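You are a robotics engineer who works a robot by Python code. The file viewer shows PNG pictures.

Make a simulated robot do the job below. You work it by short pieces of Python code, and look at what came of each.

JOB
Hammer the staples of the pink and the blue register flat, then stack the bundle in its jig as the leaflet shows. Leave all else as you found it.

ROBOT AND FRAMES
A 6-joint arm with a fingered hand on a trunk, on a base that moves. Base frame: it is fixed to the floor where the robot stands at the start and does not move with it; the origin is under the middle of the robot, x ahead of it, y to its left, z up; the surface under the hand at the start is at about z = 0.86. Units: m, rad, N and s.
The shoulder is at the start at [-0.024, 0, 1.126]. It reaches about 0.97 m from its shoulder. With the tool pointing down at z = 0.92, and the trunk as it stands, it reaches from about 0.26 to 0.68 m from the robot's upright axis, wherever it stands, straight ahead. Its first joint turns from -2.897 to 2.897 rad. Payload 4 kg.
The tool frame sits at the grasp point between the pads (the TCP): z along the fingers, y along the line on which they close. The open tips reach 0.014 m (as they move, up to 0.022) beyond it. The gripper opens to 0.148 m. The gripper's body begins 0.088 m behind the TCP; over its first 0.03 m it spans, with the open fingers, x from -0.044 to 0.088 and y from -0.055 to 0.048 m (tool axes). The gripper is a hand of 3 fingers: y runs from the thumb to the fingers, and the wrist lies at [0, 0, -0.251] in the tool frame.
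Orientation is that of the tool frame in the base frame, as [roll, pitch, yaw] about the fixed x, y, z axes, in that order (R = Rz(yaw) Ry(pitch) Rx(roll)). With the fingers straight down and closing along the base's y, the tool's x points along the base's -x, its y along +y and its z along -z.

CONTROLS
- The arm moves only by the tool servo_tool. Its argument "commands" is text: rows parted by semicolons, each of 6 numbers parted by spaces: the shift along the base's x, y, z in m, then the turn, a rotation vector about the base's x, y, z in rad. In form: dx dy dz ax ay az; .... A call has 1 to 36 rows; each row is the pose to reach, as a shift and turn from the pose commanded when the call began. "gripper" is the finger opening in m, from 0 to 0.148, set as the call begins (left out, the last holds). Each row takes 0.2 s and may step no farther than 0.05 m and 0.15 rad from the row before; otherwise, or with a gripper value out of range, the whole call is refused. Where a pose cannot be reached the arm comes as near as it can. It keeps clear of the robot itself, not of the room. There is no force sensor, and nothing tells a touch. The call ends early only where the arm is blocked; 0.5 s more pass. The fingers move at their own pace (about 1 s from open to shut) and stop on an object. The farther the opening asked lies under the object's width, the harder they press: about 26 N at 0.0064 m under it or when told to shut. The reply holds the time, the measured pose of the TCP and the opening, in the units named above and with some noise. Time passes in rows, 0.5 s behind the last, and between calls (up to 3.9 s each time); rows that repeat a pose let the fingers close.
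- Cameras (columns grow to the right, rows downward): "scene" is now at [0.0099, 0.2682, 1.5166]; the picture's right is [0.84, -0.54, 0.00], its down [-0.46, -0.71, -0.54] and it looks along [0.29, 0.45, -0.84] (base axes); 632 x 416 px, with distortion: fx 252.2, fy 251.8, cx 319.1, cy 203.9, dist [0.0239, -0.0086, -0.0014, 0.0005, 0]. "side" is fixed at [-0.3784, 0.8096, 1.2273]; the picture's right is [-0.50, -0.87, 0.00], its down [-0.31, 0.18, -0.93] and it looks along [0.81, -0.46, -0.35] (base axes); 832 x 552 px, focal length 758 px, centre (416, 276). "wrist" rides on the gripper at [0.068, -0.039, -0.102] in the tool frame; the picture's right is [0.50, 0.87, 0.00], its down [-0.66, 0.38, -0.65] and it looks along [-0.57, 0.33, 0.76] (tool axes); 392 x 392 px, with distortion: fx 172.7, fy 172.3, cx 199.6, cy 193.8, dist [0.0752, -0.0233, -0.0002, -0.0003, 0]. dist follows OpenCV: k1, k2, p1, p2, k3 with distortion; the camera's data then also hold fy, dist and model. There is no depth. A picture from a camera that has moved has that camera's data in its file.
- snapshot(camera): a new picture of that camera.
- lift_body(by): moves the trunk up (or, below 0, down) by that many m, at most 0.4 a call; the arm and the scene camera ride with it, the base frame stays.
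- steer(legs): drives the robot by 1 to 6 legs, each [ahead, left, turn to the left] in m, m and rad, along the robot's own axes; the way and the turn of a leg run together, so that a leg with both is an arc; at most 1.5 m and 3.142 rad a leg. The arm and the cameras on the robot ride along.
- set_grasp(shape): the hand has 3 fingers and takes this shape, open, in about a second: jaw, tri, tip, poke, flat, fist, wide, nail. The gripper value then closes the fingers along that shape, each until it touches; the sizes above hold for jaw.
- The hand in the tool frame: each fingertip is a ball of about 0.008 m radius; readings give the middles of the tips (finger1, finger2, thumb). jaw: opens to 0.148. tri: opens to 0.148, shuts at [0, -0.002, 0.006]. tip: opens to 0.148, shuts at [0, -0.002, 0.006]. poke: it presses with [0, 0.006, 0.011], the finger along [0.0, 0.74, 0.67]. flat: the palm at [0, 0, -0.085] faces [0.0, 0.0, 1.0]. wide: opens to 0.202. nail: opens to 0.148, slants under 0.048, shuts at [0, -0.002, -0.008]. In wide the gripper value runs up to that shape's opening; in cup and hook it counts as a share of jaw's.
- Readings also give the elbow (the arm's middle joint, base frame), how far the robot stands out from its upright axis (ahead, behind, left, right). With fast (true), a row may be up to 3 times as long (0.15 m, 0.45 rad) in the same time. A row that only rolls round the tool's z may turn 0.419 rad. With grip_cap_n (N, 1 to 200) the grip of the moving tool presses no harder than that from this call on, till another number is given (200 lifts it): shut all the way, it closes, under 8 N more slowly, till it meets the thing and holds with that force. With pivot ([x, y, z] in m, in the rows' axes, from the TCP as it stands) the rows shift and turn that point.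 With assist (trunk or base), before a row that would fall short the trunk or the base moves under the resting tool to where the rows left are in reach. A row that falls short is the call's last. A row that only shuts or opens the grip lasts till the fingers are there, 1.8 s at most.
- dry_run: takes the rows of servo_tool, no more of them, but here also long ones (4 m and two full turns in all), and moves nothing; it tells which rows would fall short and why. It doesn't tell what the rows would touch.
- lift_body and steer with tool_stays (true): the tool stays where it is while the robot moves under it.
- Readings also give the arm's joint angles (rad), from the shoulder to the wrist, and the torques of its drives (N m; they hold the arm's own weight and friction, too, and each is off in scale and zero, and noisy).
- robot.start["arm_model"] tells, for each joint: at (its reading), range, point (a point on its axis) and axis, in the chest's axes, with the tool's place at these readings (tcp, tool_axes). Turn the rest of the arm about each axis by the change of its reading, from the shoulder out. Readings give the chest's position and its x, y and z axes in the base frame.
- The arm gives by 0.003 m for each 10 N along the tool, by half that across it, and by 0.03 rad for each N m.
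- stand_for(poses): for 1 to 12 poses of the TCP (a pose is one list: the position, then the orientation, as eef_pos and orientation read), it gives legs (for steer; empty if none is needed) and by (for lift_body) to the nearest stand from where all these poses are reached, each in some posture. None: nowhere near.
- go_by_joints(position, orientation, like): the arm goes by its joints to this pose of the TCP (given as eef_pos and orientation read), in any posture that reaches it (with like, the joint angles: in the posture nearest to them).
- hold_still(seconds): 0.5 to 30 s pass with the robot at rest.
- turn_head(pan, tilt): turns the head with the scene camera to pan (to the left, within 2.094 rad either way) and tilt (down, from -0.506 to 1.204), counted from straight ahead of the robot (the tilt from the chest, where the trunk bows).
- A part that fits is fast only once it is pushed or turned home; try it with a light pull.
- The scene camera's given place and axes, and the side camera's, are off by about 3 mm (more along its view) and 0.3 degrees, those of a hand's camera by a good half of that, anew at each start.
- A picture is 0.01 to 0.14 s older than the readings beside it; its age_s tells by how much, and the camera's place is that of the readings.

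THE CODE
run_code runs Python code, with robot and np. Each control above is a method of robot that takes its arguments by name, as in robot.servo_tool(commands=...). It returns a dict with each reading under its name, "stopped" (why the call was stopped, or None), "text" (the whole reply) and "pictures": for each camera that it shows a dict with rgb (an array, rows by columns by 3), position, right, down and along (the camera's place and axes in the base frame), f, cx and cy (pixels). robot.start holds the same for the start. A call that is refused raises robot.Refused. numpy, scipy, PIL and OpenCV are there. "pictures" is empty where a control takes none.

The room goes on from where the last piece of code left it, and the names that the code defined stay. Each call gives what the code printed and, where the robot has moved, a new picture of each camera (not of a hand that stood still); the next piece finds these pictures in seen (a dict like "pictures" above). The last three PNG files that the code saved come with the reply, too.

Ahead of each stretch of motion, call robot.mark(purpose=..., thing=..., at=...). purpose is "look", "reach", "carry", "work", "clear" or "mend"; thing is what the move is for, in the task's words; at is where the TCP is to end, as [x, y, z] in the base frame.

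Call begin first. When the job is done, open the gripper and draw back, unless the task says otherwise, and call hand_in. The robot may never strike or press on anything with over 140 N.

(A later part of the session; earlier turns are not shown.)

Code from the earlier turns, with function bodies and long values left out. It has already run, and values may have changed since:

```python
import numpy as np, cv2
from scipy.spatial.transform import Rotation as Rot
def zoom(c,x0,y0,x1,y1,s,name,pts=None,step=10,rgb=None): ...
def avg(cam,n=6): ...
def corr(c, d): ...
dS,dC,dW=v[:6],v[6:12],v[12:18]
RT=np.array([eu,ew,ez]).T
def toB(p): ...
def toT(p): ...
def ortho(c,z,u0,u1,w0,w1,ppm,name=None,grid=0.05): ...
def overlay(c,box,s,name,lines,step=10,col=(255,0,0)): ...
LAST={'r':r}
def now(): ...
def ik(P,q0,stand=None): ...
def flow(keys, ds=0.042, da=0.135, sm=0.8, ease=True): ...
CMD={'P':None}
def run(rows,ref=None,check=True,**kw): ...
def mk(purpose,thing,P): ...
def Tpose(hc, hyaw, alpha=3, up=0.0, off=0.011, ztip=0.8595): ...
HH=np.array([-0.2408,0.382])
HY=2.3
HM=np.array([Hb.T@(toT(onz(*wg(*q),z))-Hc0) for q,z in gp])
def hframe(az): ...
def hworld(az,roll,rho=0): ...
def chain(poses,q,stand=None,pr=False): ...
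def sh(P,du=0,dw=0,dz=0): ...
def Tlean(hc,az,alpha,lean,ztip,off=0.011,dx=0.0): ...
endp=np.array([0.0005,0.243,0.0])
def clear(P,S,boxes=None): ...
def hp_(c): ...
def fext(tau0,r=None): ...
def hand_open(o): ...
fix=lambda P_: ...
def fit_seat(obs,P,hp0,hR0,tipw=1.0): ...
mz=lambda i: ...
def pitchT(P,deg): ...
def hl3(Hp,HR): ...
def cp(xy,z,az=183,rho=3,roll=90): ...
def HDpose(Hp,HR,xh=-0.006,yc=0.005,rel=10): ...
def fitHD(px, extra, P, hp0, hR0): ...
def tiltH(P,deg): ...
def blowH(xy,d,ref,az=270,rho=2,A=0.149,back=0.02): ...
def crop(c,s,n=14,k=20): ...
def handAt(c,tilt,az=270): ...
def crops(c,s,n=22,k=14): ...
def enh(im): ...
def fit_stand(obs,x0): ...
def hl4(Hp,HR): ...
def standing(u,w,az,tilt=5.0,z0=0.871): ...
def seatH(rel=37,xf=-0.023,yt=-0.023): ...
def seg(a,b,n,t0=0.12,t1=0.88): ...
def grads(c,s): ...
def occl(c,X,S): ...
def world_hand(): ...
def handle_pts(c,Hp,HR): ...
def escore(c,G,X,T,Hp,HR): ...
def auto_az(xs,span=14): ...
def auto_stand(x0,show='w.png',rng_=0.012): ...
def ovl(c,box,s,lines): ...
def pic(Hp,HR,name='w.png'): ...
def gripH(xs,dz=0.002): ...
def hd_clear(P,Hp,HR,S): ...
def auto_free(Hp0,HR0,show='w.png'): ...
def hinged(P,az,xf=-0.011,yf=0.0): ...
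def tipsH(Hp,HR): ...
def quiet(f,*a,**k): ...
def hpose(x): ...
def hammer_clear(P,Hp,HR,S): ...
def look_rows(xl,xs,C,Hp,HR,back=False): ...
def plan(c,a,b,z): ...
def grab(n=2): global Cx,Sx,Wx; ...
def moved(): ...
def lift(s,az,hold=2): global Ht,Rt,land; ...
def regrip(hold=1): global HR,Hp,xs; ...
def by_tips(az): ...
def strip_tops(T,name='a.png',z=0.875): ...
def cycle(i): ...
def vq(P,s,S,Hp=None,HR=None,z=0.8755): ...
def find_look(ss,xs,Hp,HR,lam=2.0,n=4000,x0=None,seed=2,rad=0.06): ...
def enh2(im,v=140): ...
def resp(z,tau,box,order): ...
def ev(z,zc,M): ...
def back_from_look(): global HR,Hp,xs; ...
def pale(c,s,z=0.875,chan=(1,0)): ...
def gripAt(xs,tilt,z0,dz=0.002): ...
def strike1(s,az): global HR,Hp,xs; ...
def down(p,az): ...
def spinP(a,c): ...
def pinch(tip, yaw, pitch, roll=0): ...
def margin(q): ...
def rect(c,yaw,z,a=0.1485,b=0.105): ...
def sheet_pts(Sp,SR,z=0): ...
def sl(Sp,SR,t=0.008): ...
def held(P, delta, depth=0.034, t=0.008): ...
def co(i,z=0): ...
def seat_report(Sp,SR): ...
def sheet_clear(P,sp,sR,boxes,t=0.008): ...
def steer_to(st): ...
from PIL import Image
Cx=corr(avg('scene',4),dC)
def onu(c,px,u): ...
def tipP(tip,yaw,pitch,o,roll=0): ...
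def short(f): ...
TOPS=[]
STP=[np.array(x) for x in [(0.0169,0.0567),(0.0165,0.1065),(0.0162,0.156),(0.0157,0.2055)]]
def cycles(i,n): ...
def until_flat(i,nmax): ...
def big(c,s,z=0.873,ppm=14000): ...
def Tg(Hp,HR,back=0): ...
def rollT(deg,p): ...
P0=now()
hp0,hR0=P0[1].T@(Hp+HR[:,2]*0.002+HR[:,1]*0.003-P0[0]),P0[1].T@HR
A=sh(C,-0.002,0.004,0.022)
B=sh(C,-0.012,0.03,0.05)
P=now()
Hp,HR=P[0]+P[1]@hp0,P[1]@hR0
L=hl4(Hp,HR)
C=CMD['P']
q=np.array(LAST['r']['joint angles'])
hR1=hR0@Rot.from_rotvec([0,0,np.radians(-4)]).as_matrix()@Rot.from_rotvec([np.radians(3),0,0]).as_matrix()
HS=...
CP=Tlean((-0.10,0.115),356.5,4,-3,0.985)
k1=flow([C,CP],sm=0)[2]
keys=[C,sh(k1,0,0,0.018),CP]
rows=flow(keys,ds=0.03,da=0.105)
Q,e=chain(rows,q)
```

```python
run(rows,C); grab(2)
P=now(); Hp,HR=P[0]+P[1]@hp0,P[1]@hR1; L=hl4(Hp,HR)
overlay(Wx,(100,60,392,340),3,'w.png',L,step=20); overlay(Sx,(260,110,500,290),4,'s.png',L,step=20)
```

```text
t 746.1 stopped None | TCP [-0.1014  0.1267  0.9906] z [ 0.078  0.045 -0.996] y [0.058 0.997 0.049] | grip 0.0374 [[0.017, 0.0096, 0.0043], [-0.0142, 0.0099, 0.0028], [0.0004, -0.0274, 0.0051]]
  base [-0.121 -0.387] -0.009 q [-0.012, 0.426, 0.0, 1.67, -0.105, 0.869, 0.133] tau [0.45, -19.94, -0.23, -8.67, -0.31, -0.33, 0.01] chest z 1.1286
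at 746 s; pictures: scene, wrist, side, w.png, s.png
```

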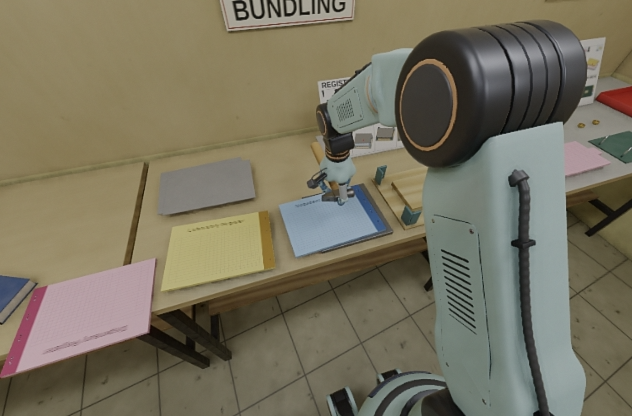

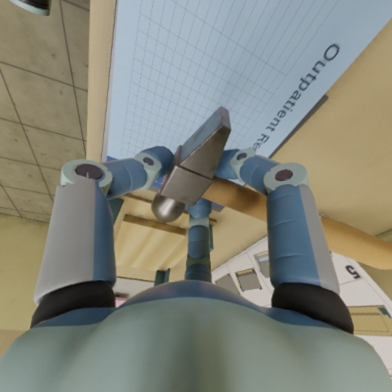

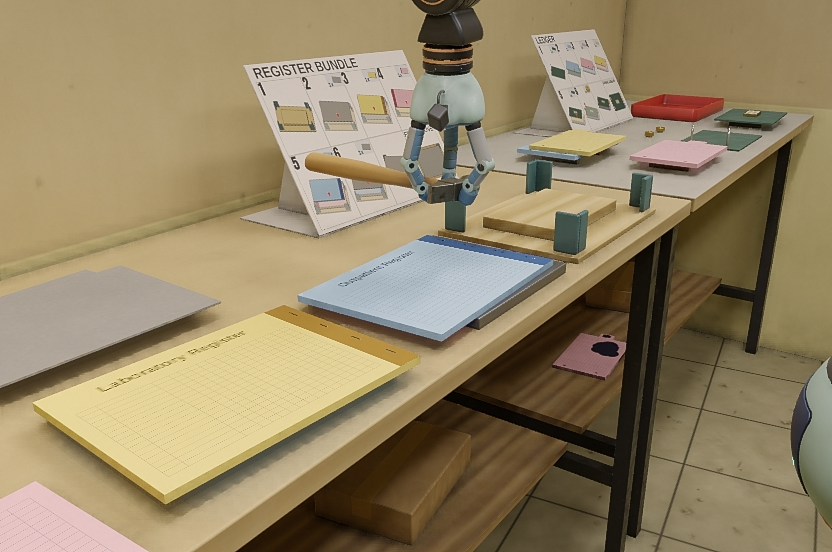

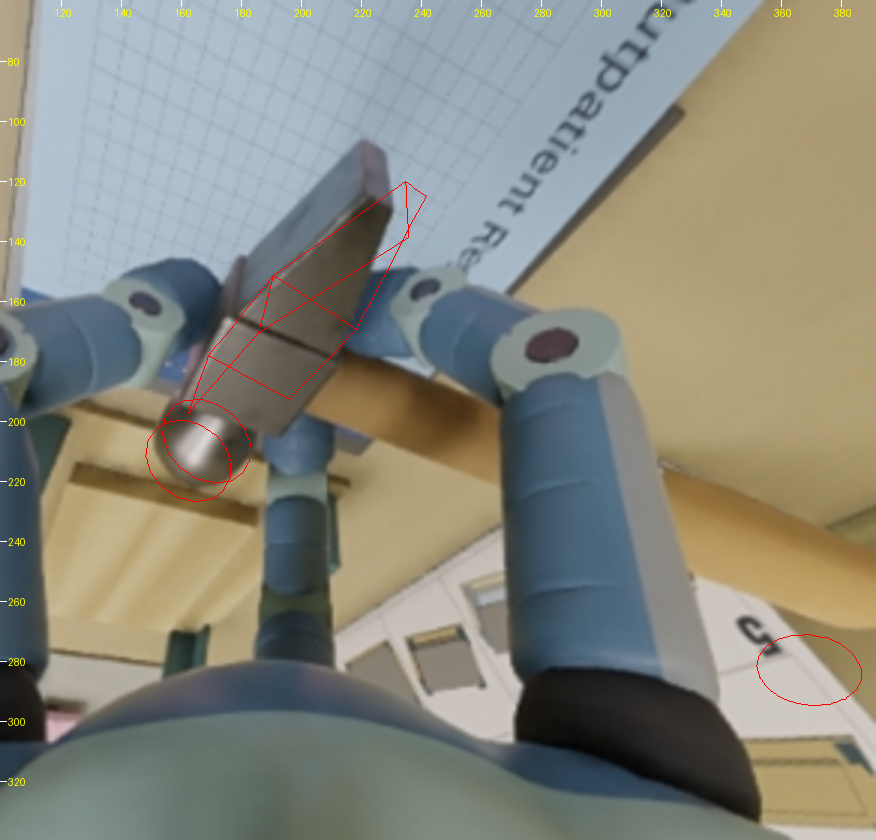

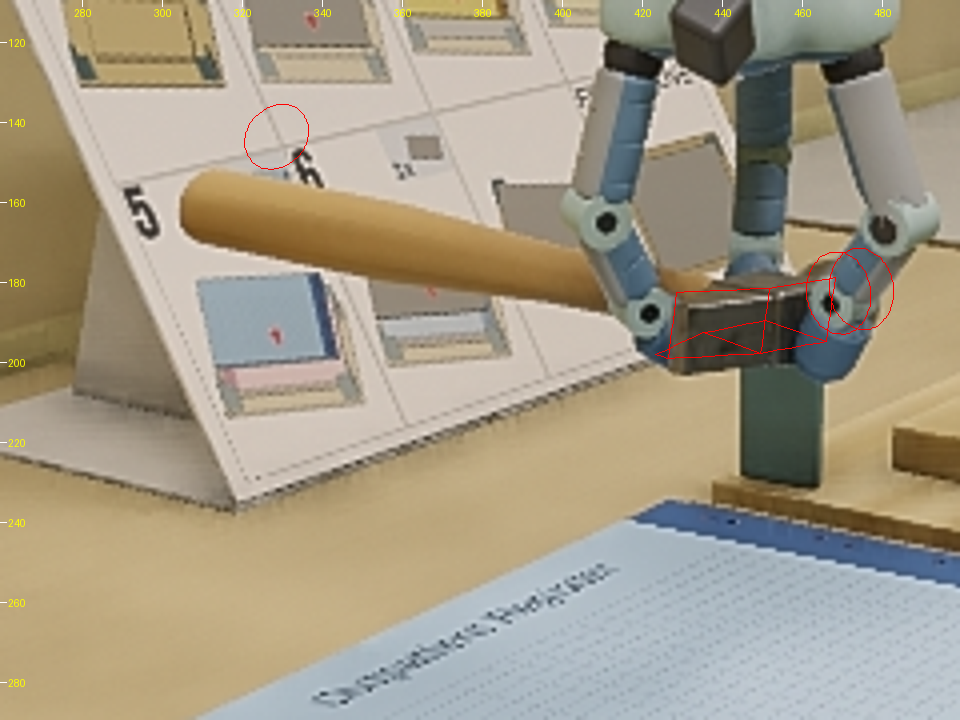

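```python
print(HM)
obs=[(Wx,mz(0) if False else HM[0],(0,0),0)]
Hg=P[0]+P[1]@hp0; Rg=hworld(1.5,0,0)
Hp,HR=auto_free(Hg,Rg,show=None); Hp,HR=auto_free(Hp,HR,show=None)
L=hl4(Hp,HR); print(toT(Hp).round(4),(RT.T@HR).round(3))
overlay(Wx,(100,60,392,340),3,'w.png',L,step=20); overlay(Sx,(260,110,500,290),4,'s.png',L,step=20); overlay(Cx,(280,120,400,220),8,'c.png',L,step=20)
```

```text
[[-0.01617994 -0.01108434  0.0105    ]
 [-0.01591073  0.01296058  0.0105    ]
 [ 0.0153874   0.01359422  0.0105    ]
 [ 0.01527878 -0.01205598  0.0105    ]
 [-0.04906604 -0.00158276  0.0105    ]
 [-0.04920127  0.00349036  0.0105    ]
 [-0.04855444 -0.00127351 -0.0105    ]
 [-0.01504132 -0.01167687 -0.0105    ]]
free [ 6.8  7.  -3.8  3.1 -2.6 -1.8] score 0.52 tips [array([-0.0235,  0.0113, -0.0018]), array([0.0075, 0.0093, 0.0007]), array([-0.0097, -0.0268, -0.003 ])] face [-0.0479  0.1271  0.9902] end [-0.097  0.369  0.993]
free [-0.9  0.   0.8 -0.3 -1.6  0.1] score 0.56 tips [array([-0.0228,  0.0113, -0.002 ]), array([ 0.0084,  0.0093, -0.0003]), array([-0.0089, -0.0268, -0.0036])] face [-0.0489  0.1271  0.9923] end [-0.098  0.369  0.994]
[-0.0948  0.1265  0.9889] [[ 0.997 -0.015 -0.073]
 [ 0.013  1.    -0.021]
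 [ 0.073  0.02   0.997]]
at 746 s; pictures: w.png, s.png, c.png
```

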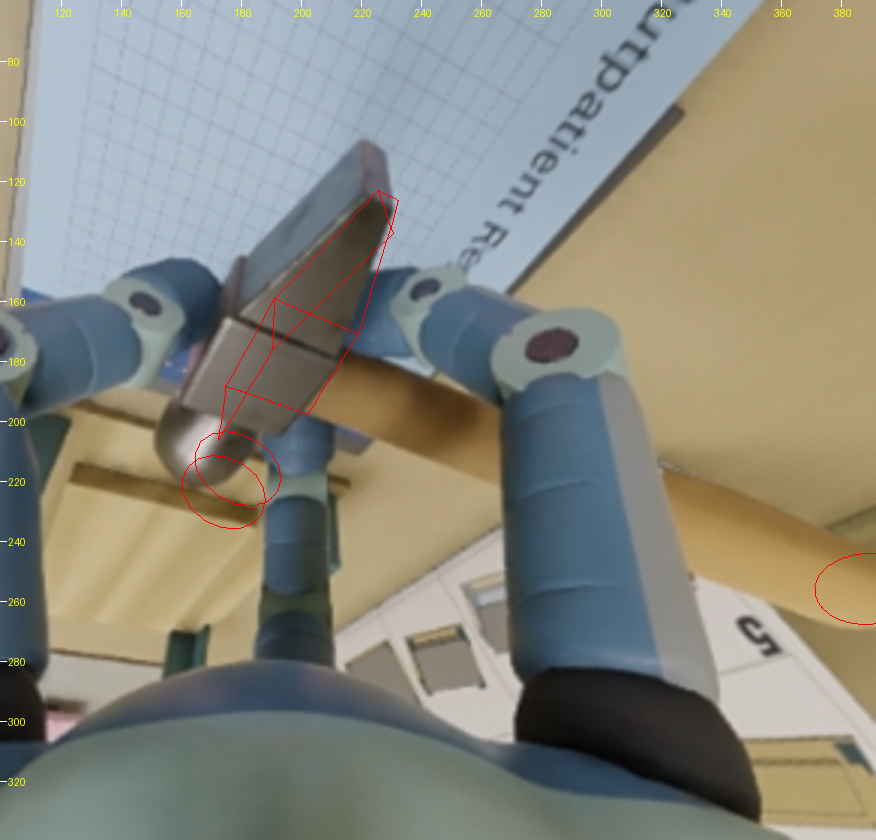

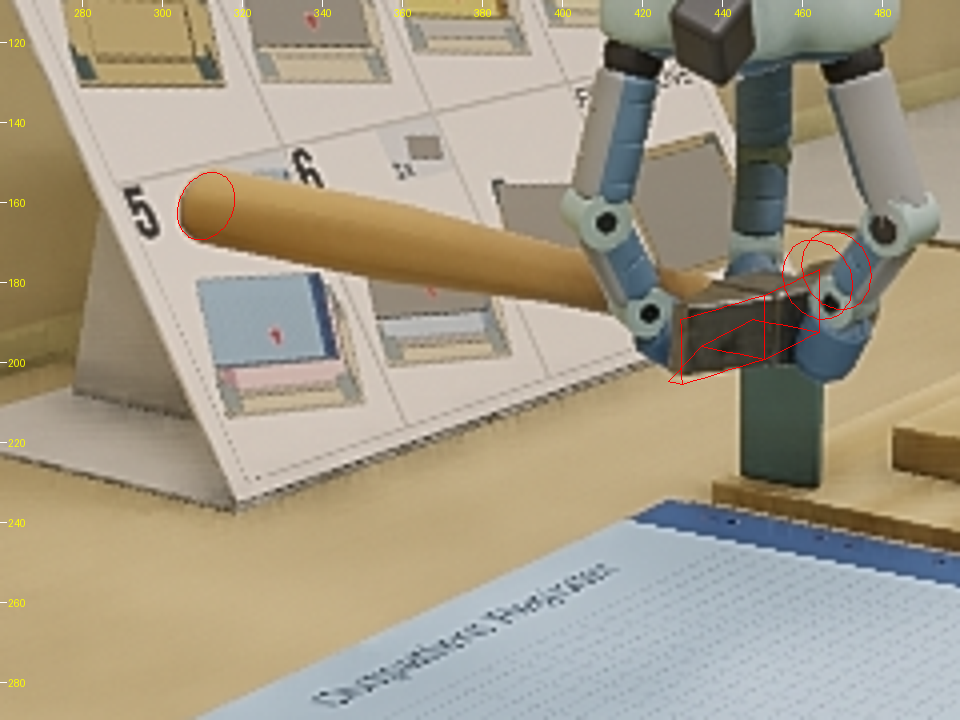

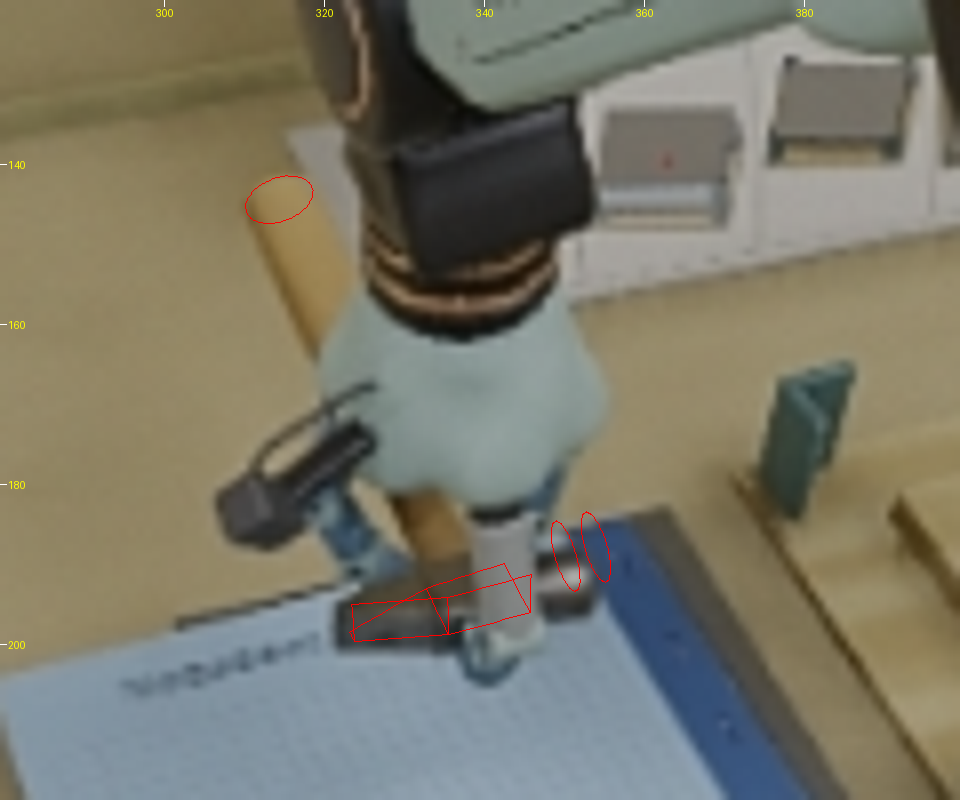

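```python
hp1,hR1=hp0.copy(),P[1].T@hworld(359,2,1)
stR=(-0.28,-0.215,0)
PD=Tlean(HH+[0.0,0.001],354,4,-2.5,0.8605); print(toT(PD[0]+PD[1]@hp1).round(4),toT(PD[0]+PD[1]@(hp1+hR1@endp)).round(4))
q=np.array(LAST['r']['joint angles'])
print(ik(PD,q,stR),ik(down([-0.117,0.12,0.88],354),q,stR),ik(down([-0.117,0.04,0.88],354),q,stR))
mk('carry','hammer',PD)
steer_to(stR); grab(2)
P=now(); Hp,HR=P[0]+P[1]@hp1,P[1]@hR1; L=hl4(Hp,HR); print(toT(Hp).round(3))
overlay(Wx,(100,60,392,340),3,'w.png',L,step=20)
```

```text
[-0.2394  0.3863  0.8678] [-0.2241  0.6288  0.8706]
(array([ 0.03079997,  0.8418619 ,  0.        ,  1.27102634, -0.0908659 ,
        0.8583429 ,  0.1302893 ]), np.float64(1.0021957510542023e-06)) (array([ 0.42461714,  0.39680958,  0.        ,  2.2030173 ,  0.13451891,
        0.42297021, -0.43994157]), np.float64(2.58885588660604e-06)) (array([ 0.52700276,  0.30427106,  0.        ,  2.43083099,  0.2309271 ,
        0.2980191 , -0.64008407]), np.float64(4.521165532209487e-06))
t 748.5 stopped None | TCP [-0.2648  0.2984  0.9898] z [ 0.071  0.049 -0.996] y [0.052 0.997 0.052] | grip 0.0377 [[0.017, 0.0096, 0.0043], [-0.0142, 0.0099, 0.0028], [0.0004, -0.0274, 0.0051]]
  base [-0.278 -0.216] 0.004 q [-0.007, 0.424, 0.0, 1.676, -0.096, 0.862, 0.122] tau [0.19, -19.52, -0.26, -8.71, -0.22, -0.31, 0.02] chest z 1.1288
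[-0.264  0.291  0.991]
at 748 s; pictures: scene, wrist, side, w.png
```

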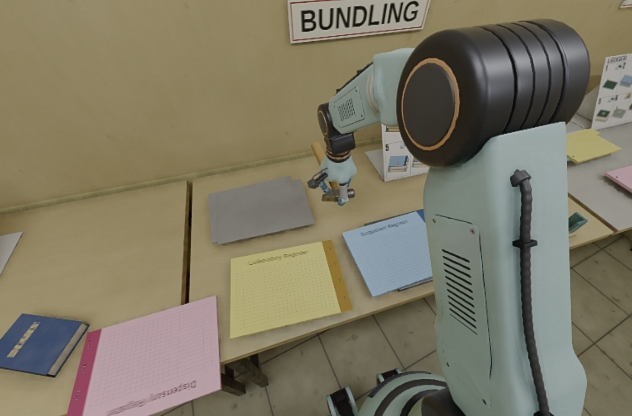

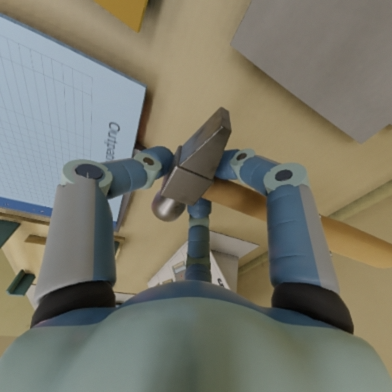

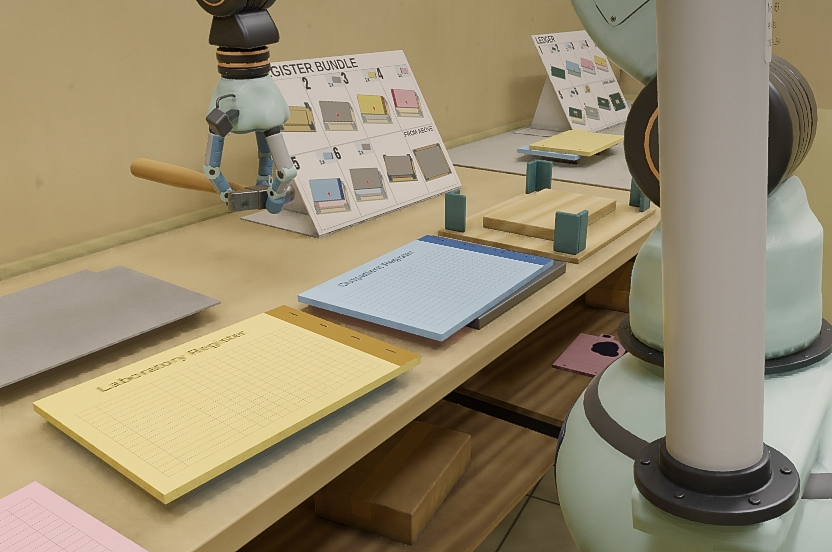

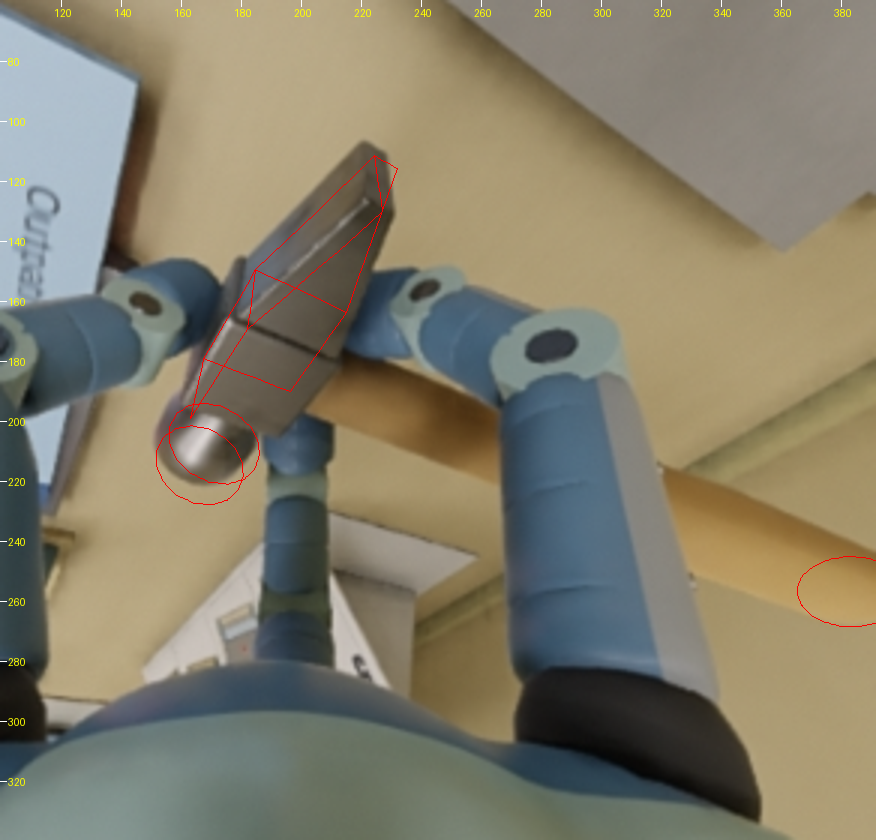

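```python
C=CMD['P']; PD=Tlean(HH+[-0.001,-0.003],354,4,-2.5,0.8590)
rows=flow([C,sh(PD,0,-0.01,0.05),sh(PD,dz=0.01)],ds=0.036,sm=0.5)+[sh(PD,dz=0.004),PD]
mk('carry','hammer',PD)
tau0=LAST['r']['joint torques']
run(rows,C); grab(2)
zoom(Sx,110,200,330,310,5,'s.png',step=20); zoom(Wx,60,60,392,340,3,'w.png',step=20)
```

```text
t 750.5 stopped None | TCP [-0.2418  0.3905  0.865 ] z [ 0.07   0.037 -0.997] y [0.099 0.994 0.043] | grip 0.037 [[0.017, 0.0096, 0.0043], [-0.0142, 0.0099, 0.0028], [0.0004, -0.0274, 0.0051]]
  base [-0.278 -0.216] 0.004 q [0.031, 0.834, 0.0, 1.286, -0.087, 0.848, 0.126] tau [0.57, -25.08, -0.47, -8.17, -0.16, -0.45, -0.02] chest z 1.1288
at 751 s; pictures: scene, wrist, side, s.png, w.png
```

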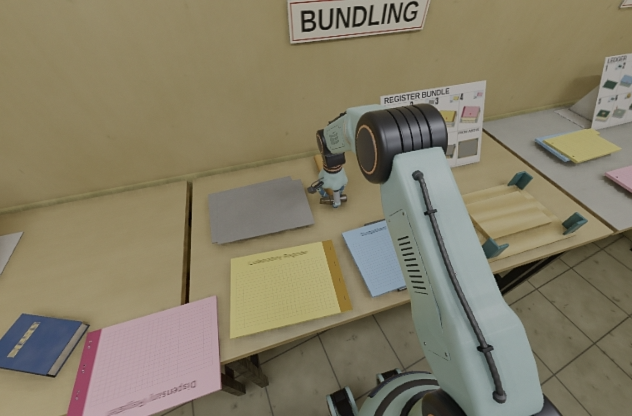

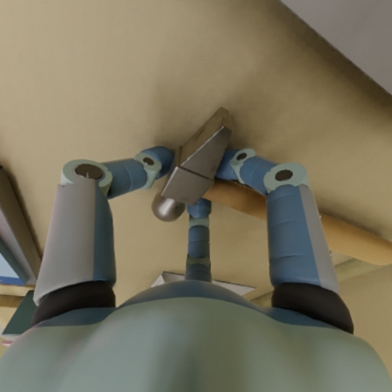

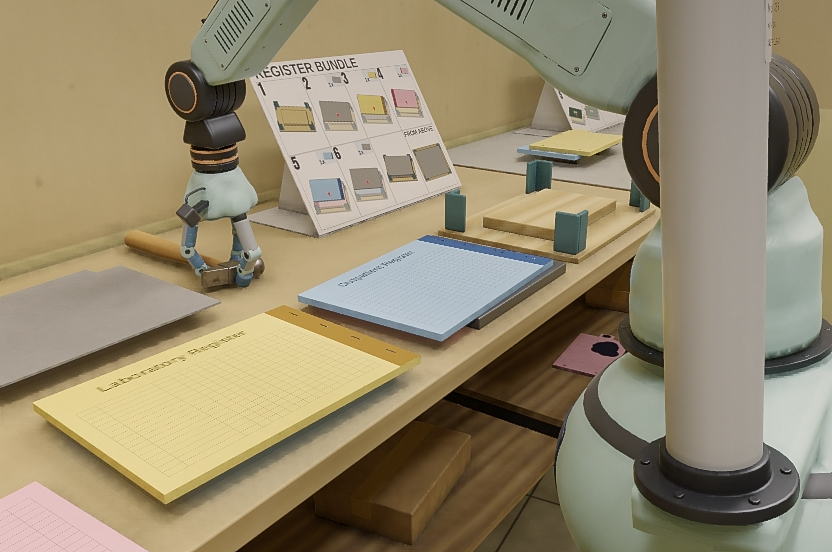

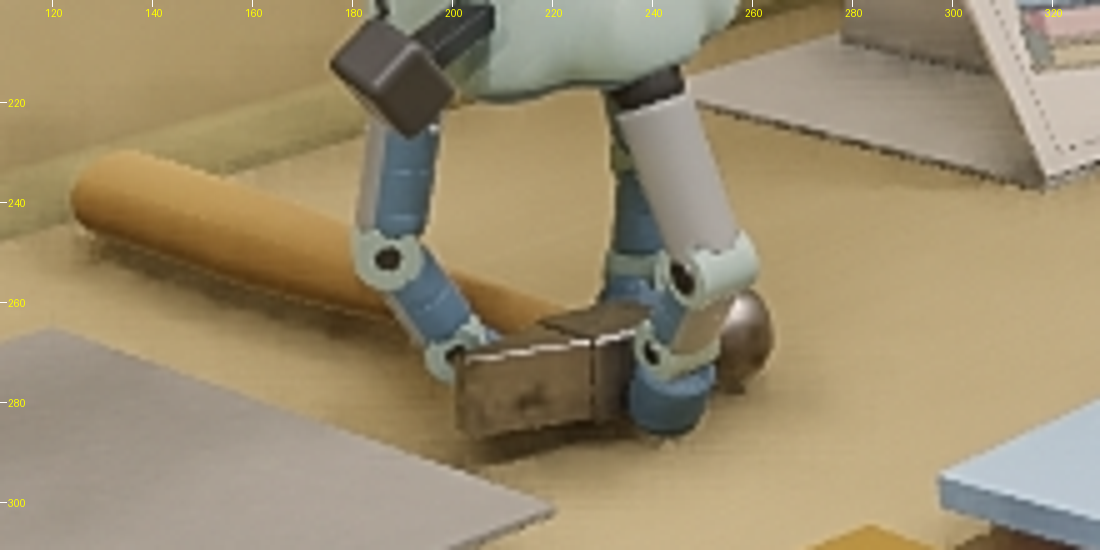

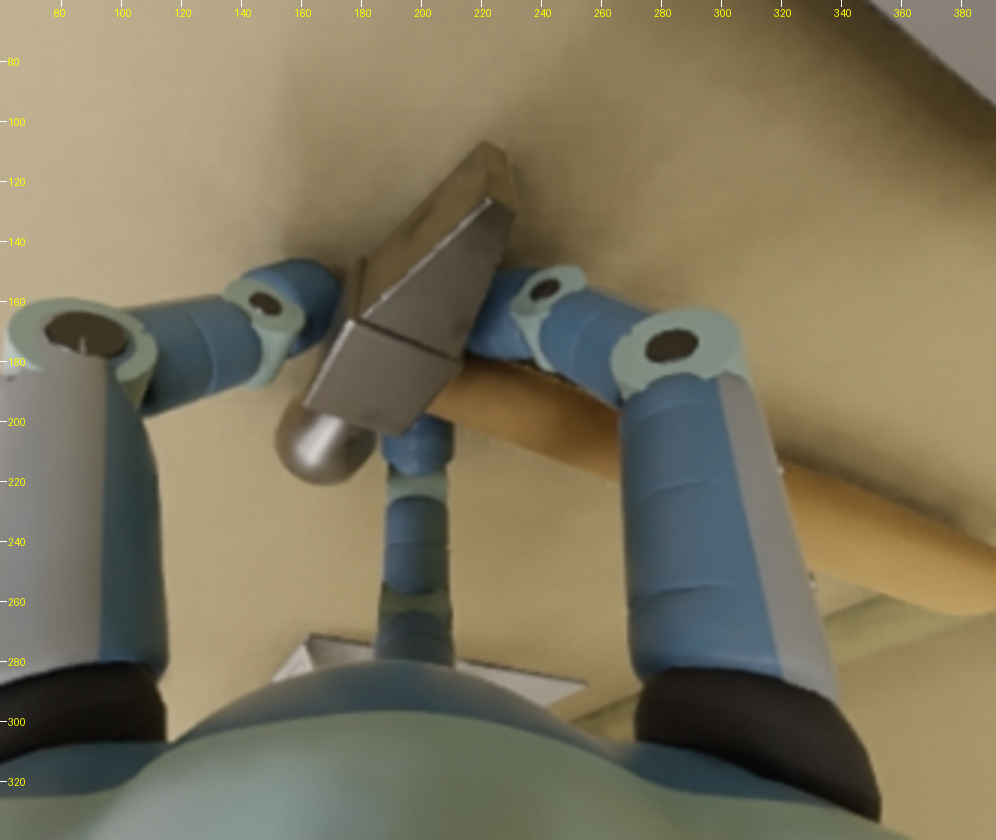

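```python
C=CMD['P']; D=sh(C,dz=-0.002)
mk('clear','hammer',sh(C,dz=0.06))
run([D,D],C,gripper=0.07)
A=down([-0.116,0.195,0.912],358); B=down([-0.116,0.195,0.892],358)
rows=flow([D,sh(D,0,0,0.055),down([-0.17,0.27,0.935],357),A,B],ds=0.036,sm=0.5)
Hp,HR=toB([HH[0],HH[1],0.862]),hframe(356.5)
print([round(hammer_clear(p,Hp,HR,hand_open(0.07)),3) for p in rows[:4]],min(clear(p,hand_open(0.07))[0] for p in rows[:-1]))
mk('reach','blue register',B)
run(rows,D); grab(2); tau0=LAST['r']['joint torques']
L=hl4(Hp,HR)+[rect((-0.116,0.139),0,0.872)]
overlay(Sx,(110,200,580,350),3,'s.png',L,step=20)
```

```text
t 751.4 stopped None | TCP [-0.242   0.3902  0.8648] z [ 0.07   0.036 -0.997] y [0.098 0.994 0.042] | grip 0.0642 [[0.0318, 0.0175, 0.0047], [-0.0311, 0.0187, 0.0045], [-0.0003, -0.042, 0.005]]
  base [-0.278 -0.216] 0.004 q [0.031, 0.838, 0.0, 1.285, -0.086, 0.85, 0.126] tau [0.76, -19.57, -0.18, -5.36, 0.07, 0.19, -0.06] chest z 1.1288
[np.float64(0.006), np.float64(0.023), np.float64(0.031), np.float64(0.038)] (0.015, 'blue', 0)
t 753.9 stopped None | TCP [-0.1154  0.1936  0.8927] z [ 0.003 -0.001 -1.   ] y [ 0.037  0.999 -0.001] | grip 0.0701 [[0.0369, 0.0221, 0.0053], [-0.0365, 0.0207, 0.006], [0.0005, -0.0428, 0.0063]]
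  base [-0.278 -0.216] 0.004 q [0.365, 0.476, 0.0, 1.96, 0.084, 0.579, -0.394] tau [0.68, -15.92, -0.31, -5.15, -0.13, -0.08, 0.02] chest z 1.1288
at 754 s; pictures: scene, wrist, side, s.png
```

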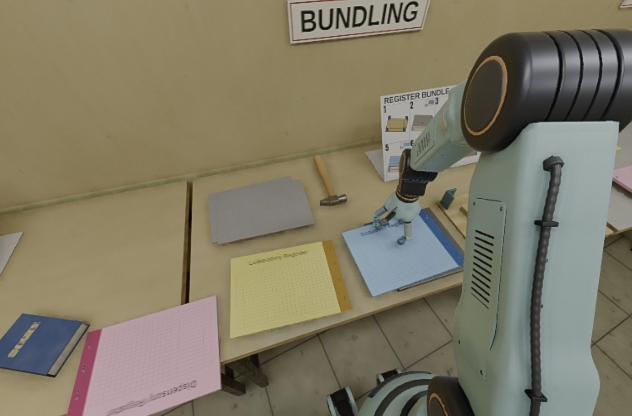

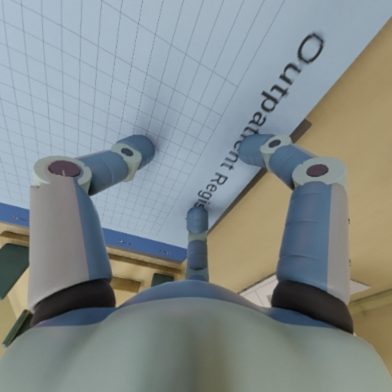

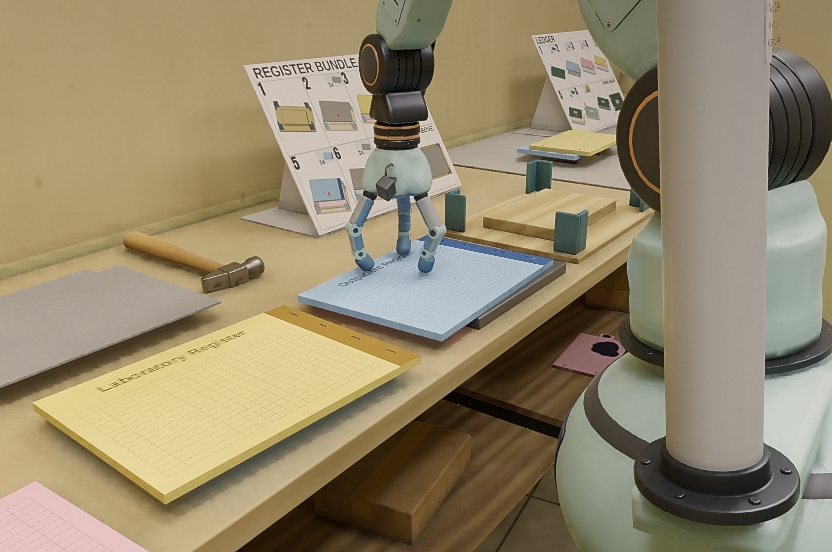

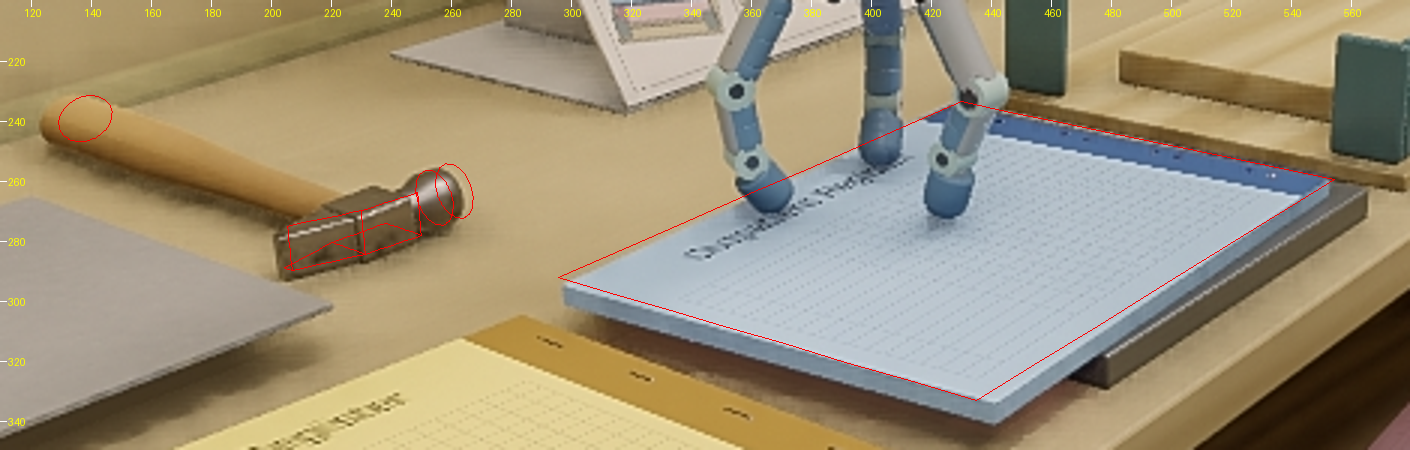

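```python
C=CMD['P']; D=down([-0.116,0.195,0.881],358); E=down([-0.116,0.117,0.881],358)
mk('work','blue register',E)
run([sh(D,dz=0.004),D]+flow([D,E],ds=0.02),C); grab(2); print(fext(tau0))
L=[rect((-0.116,0.066),0,0.872)]
overlay(Sx,(260,170,660,400),3,'s.png',L,step=20)
```

```text
t 755.8 stopped None | TCP [-0.1155  0.1216  0.8895] z [ 0.002  0.009 -1.   ] y [0.037 0.999 0.009] | grip 0.069 [[0.0377, 0.0217, 0.0059], [-0.0365, 0.0207, 0.006], [0.0005, -0.0428, 0.0063]]
  base [-0.278 -0.216] 0.004 q [0.431, 0.374, 0.0, 2.199, 0.136, 0.442, -0.511] tau [1.94, -2.11, -0.28, 4.38, -0.49, 1.42, -0.09] chest z 1.1288
[-1.4  8.2 30.6]
at 756 s; pictures: scene, wrist, side, s.png
```

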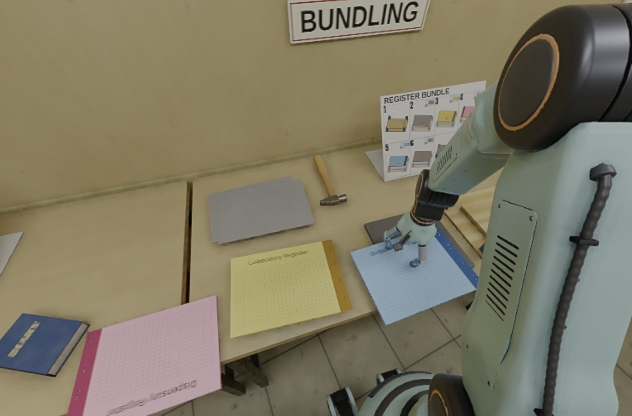

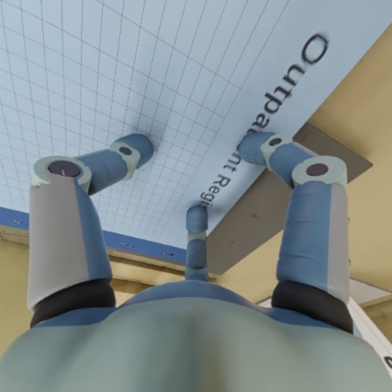

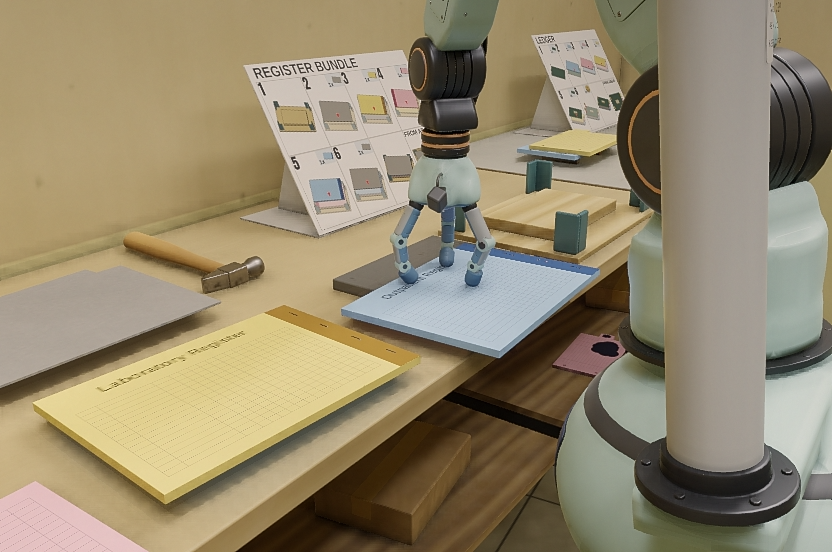

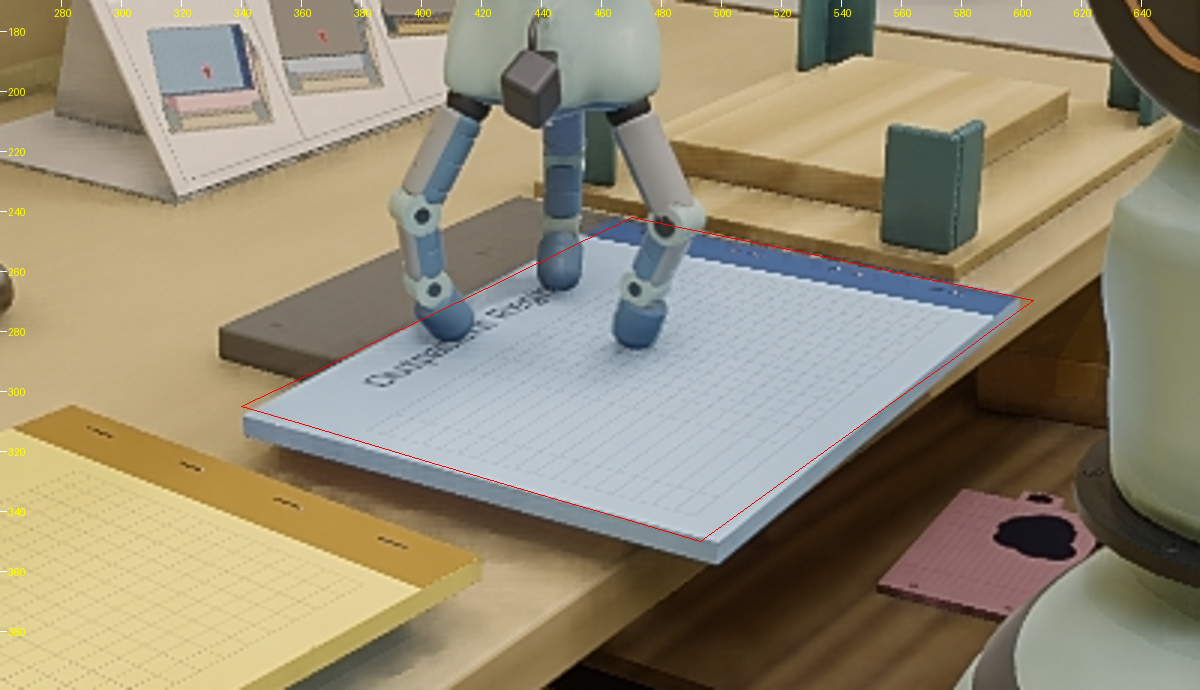

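```python
Cx=corr(avg('scene',8),dC); Sx=corr(avg('side',6),dS)
im=ortho(Cx,0.872,-0.70,-0.28,0.18,0.58,2800,'o.png',grid=0.025)
a=np.array(im).astype(float); Image.fromarray(np.clip((a-70)*2.2,0,255).astype('u1')).save('o.png')
zoom(Sx,240,45,470,240,5,'s.png',step=20)
```

```text
at 756 s; pictures: o.png, s.png
```

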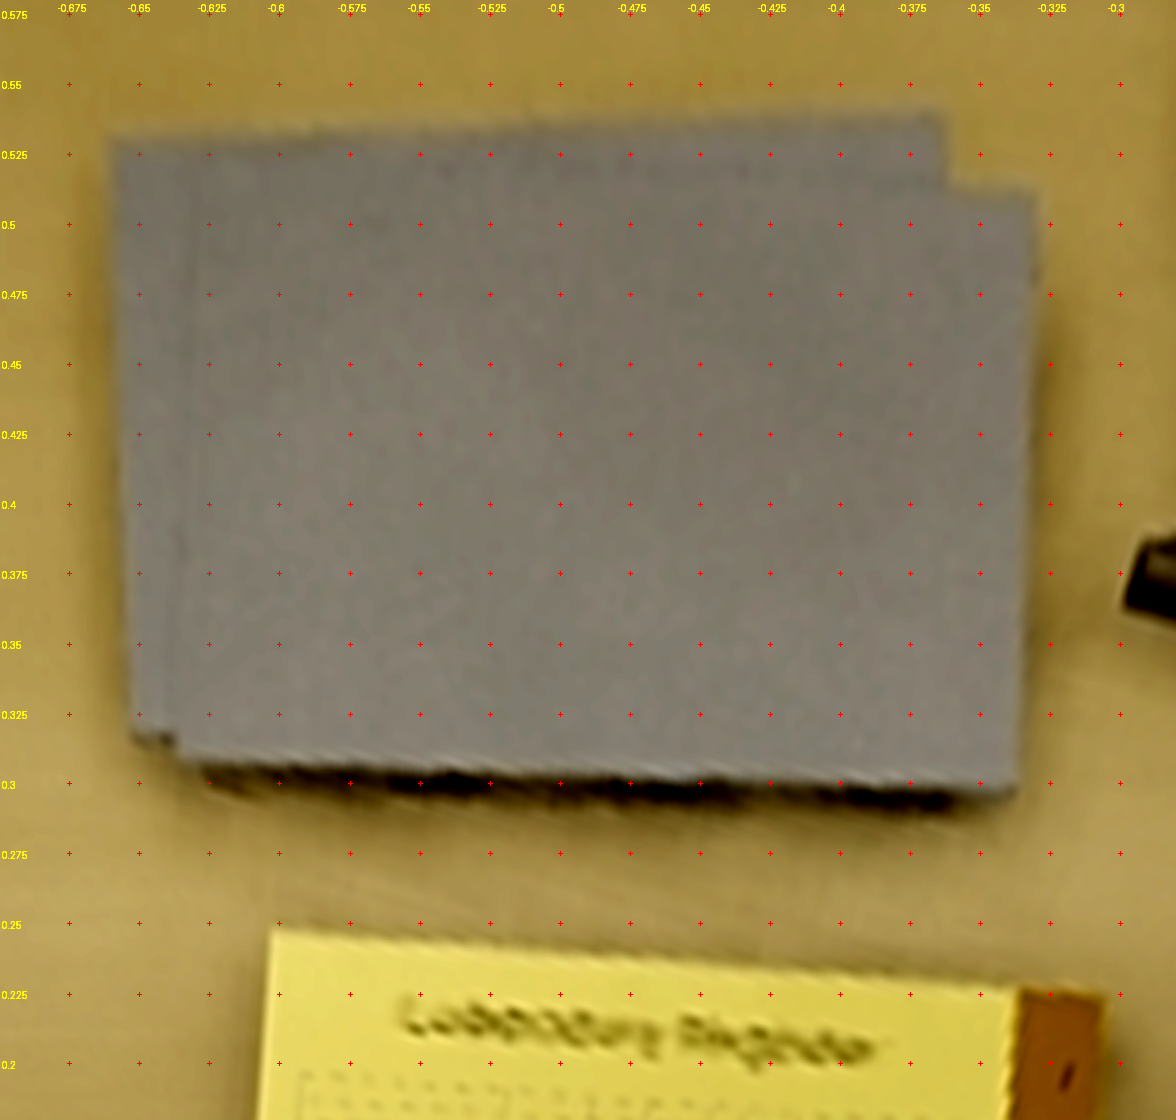

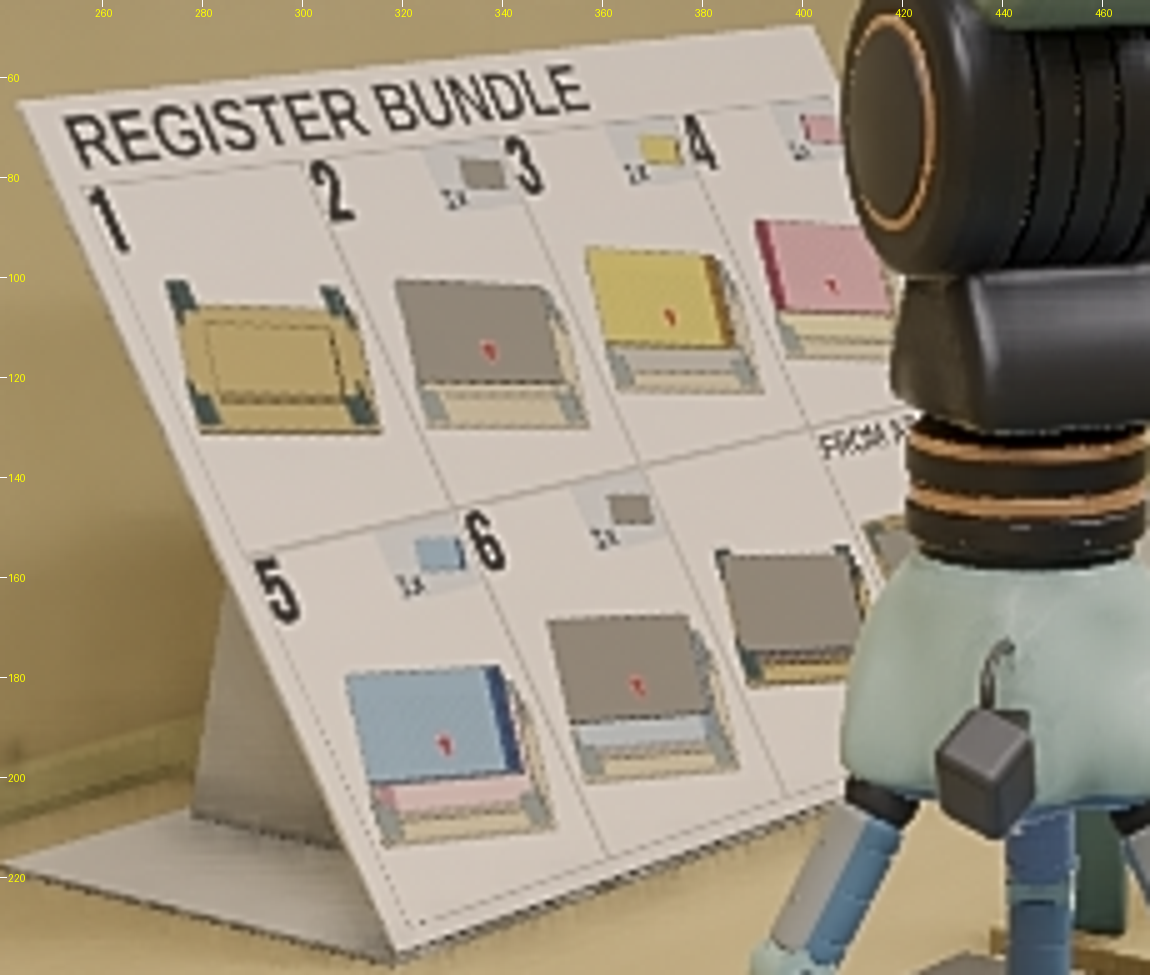

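```python
BOX={'table':(-0.72,0.565,0,0.66,0.852),'plate':(-0.183,0.055,0.028,0.256,0.868),'jigbase':(0.1,0.435,0.028,0.273,0.858),'plat':(0.153,0.381,0.08,0.22,0.878),
 'pNLa':(0.104,0.1145,0.031,0.076,0.922),'pNLb':(0.104,0.15,0.031,0.041,0.922),'pFLa':(0.104,0.1145,0.225,0.27,0.922),'pFLb':(0.104,0.15,0.26,0.27,0.922),
 'pNRa':(0.4205,0.431,0.031,0.076,0.922),'pNRb':(0.385,0.431,0.031,0.041,0.922),'pFRa':(0.4205,0.431,0.225,0.27,0.922),'pFRb':(0.385,0.431,0.26,0.27,0.922),
 'leaf':(-0.02,0.42,0.425,0.6,1.13),'ltab':(-1.6,-0.72,0,0.66,0.852),'diary':(-1.16,-0.955,0.08,0.25,0.88),'yel':(-0.625,-0.305,0.01,0.236,0.881),
 'pink':(-0.948,-0.648,-0.055,0.16,0.861),'blue':(-0.268,0.032,-0.042,0.171,0.877),'ham':(-0.292,-0.19,0.365,0.63,0.88)}
for pt in (34,36,38,40,42):
    G=pinch([-0.465,0.322,0.8748],-1.9,pt)
    print(pt,clear(G,hand_open(0.035)),clear(sh(G,0,-0.022,0),hand_open(0.035)),clear(sh(G,0,-0.022,0.02),hand_open(0.035)))
G=pinch([-0.465,0.322,0.8748],-1.9,39)
for st in [(-0.80,-0.325,0),(-0.78,-0.30,0),(-0.74,-0.30,0),(-0.70,-0.32,0),(-0.84,-0.28,0)]:
    print(st,[ (ik(P_,np.array([0.5,0.9,0,1.7,2.0,0.8,0.5]),st)[0].round(2).tolist(),round(ik(P_,np.array([0.5,0.9,0,1.7,2.0,0.8,0.5]),st)[1],3)) for P_ in (G,pinch([-0.465,0.25,0.98],0,3))])
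```

```text
34 [(-0.0011, 'table', 0), (0.0042, 'yel', 4)] [(-0.0026, 'yel', 4), (-0.0011, 'table', 0)] [(0.003, 'yel', 3), (0.0189, 'table', 0)]
36 [(-0.0008, 'table', 0), (0.0062, 'yel', 4)] [(-0.0013, 'yel', 3), (-0.0008, 'table', 0)] [(0.0043, 'yel', 3), (0.0192, 'table', 0)]
38 [(-0.0005, 'table', 0), (0.0084, 'yel', 4)] [(-0.0013, 'yel', 3), (-0.0005, 'table', 0)] [(0.0057, 'yel', 3), (0.0195, 'table', 0)]
40 [(-0.0002, 'table', 0), (0.0107, 'yel', 4)] [(-0.0013, 'yel', 3), (-0.0002, 'table', 0)] [(0.0072, 'yel', 3), (0.0198, 'table', 0)]
42 [(0.0002, 'table', 0), (0.013, 'yel', 4)] [(-0.0012, 'yel', 3), (0.0002, 'table', 0)] [(0.0088, 'yel', 3), (0.0202, 'table', 0)]
(-0.8, -0.325, 0) [([0.6, 0.91, 0.0, 1.49, 1.93, 0.52, 0.84], np.float64(0.0)), ([0.75, 0.88, 0.0, 1.83, 2.37, 1.34, 0.3], np.float64(0.0))]
(-0.78, -0.3, 0) [([0.6, 0.85, 0.0, 1.63, 2.07, 0.55, 0.69], np.float64(0.0)), ([0.75, 0.85, 0.0, 1.94, 2.37, 1.4, 0.24], np.float64(0.0))]
(-0.74, -0.3, 0) [([0.53, 0.81, 0.0, 1.72, 2.22, 0.55, 0.57], np.float64(0.0)), ([0.69, 0.82, 0.0, 2.04, 2.45, 1.43, 0.18], np.float64(0.0))]
(-0.7, -0.32, 0) [([0.45, 0.81, 0.0, 1.72, 2.34, 0.51, 0.51], np.float64(0.0)), ([0.58, 0.8, 0.0, 2.07, 2.55, 1.42, 0.15], np.float64(0.0))]
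(-0.84, -0.28, 0) [([0.7, 0.9, 0.0, 1.54, 1.88, 0.59, 0.82], np.float64(0.0)), ([0.87, 0.89, 0.0, 1.83, 2.25, 1.38, 0.32], np.float64(0.0))]
at 756 s; pictures: none, as the robot has not moved
```

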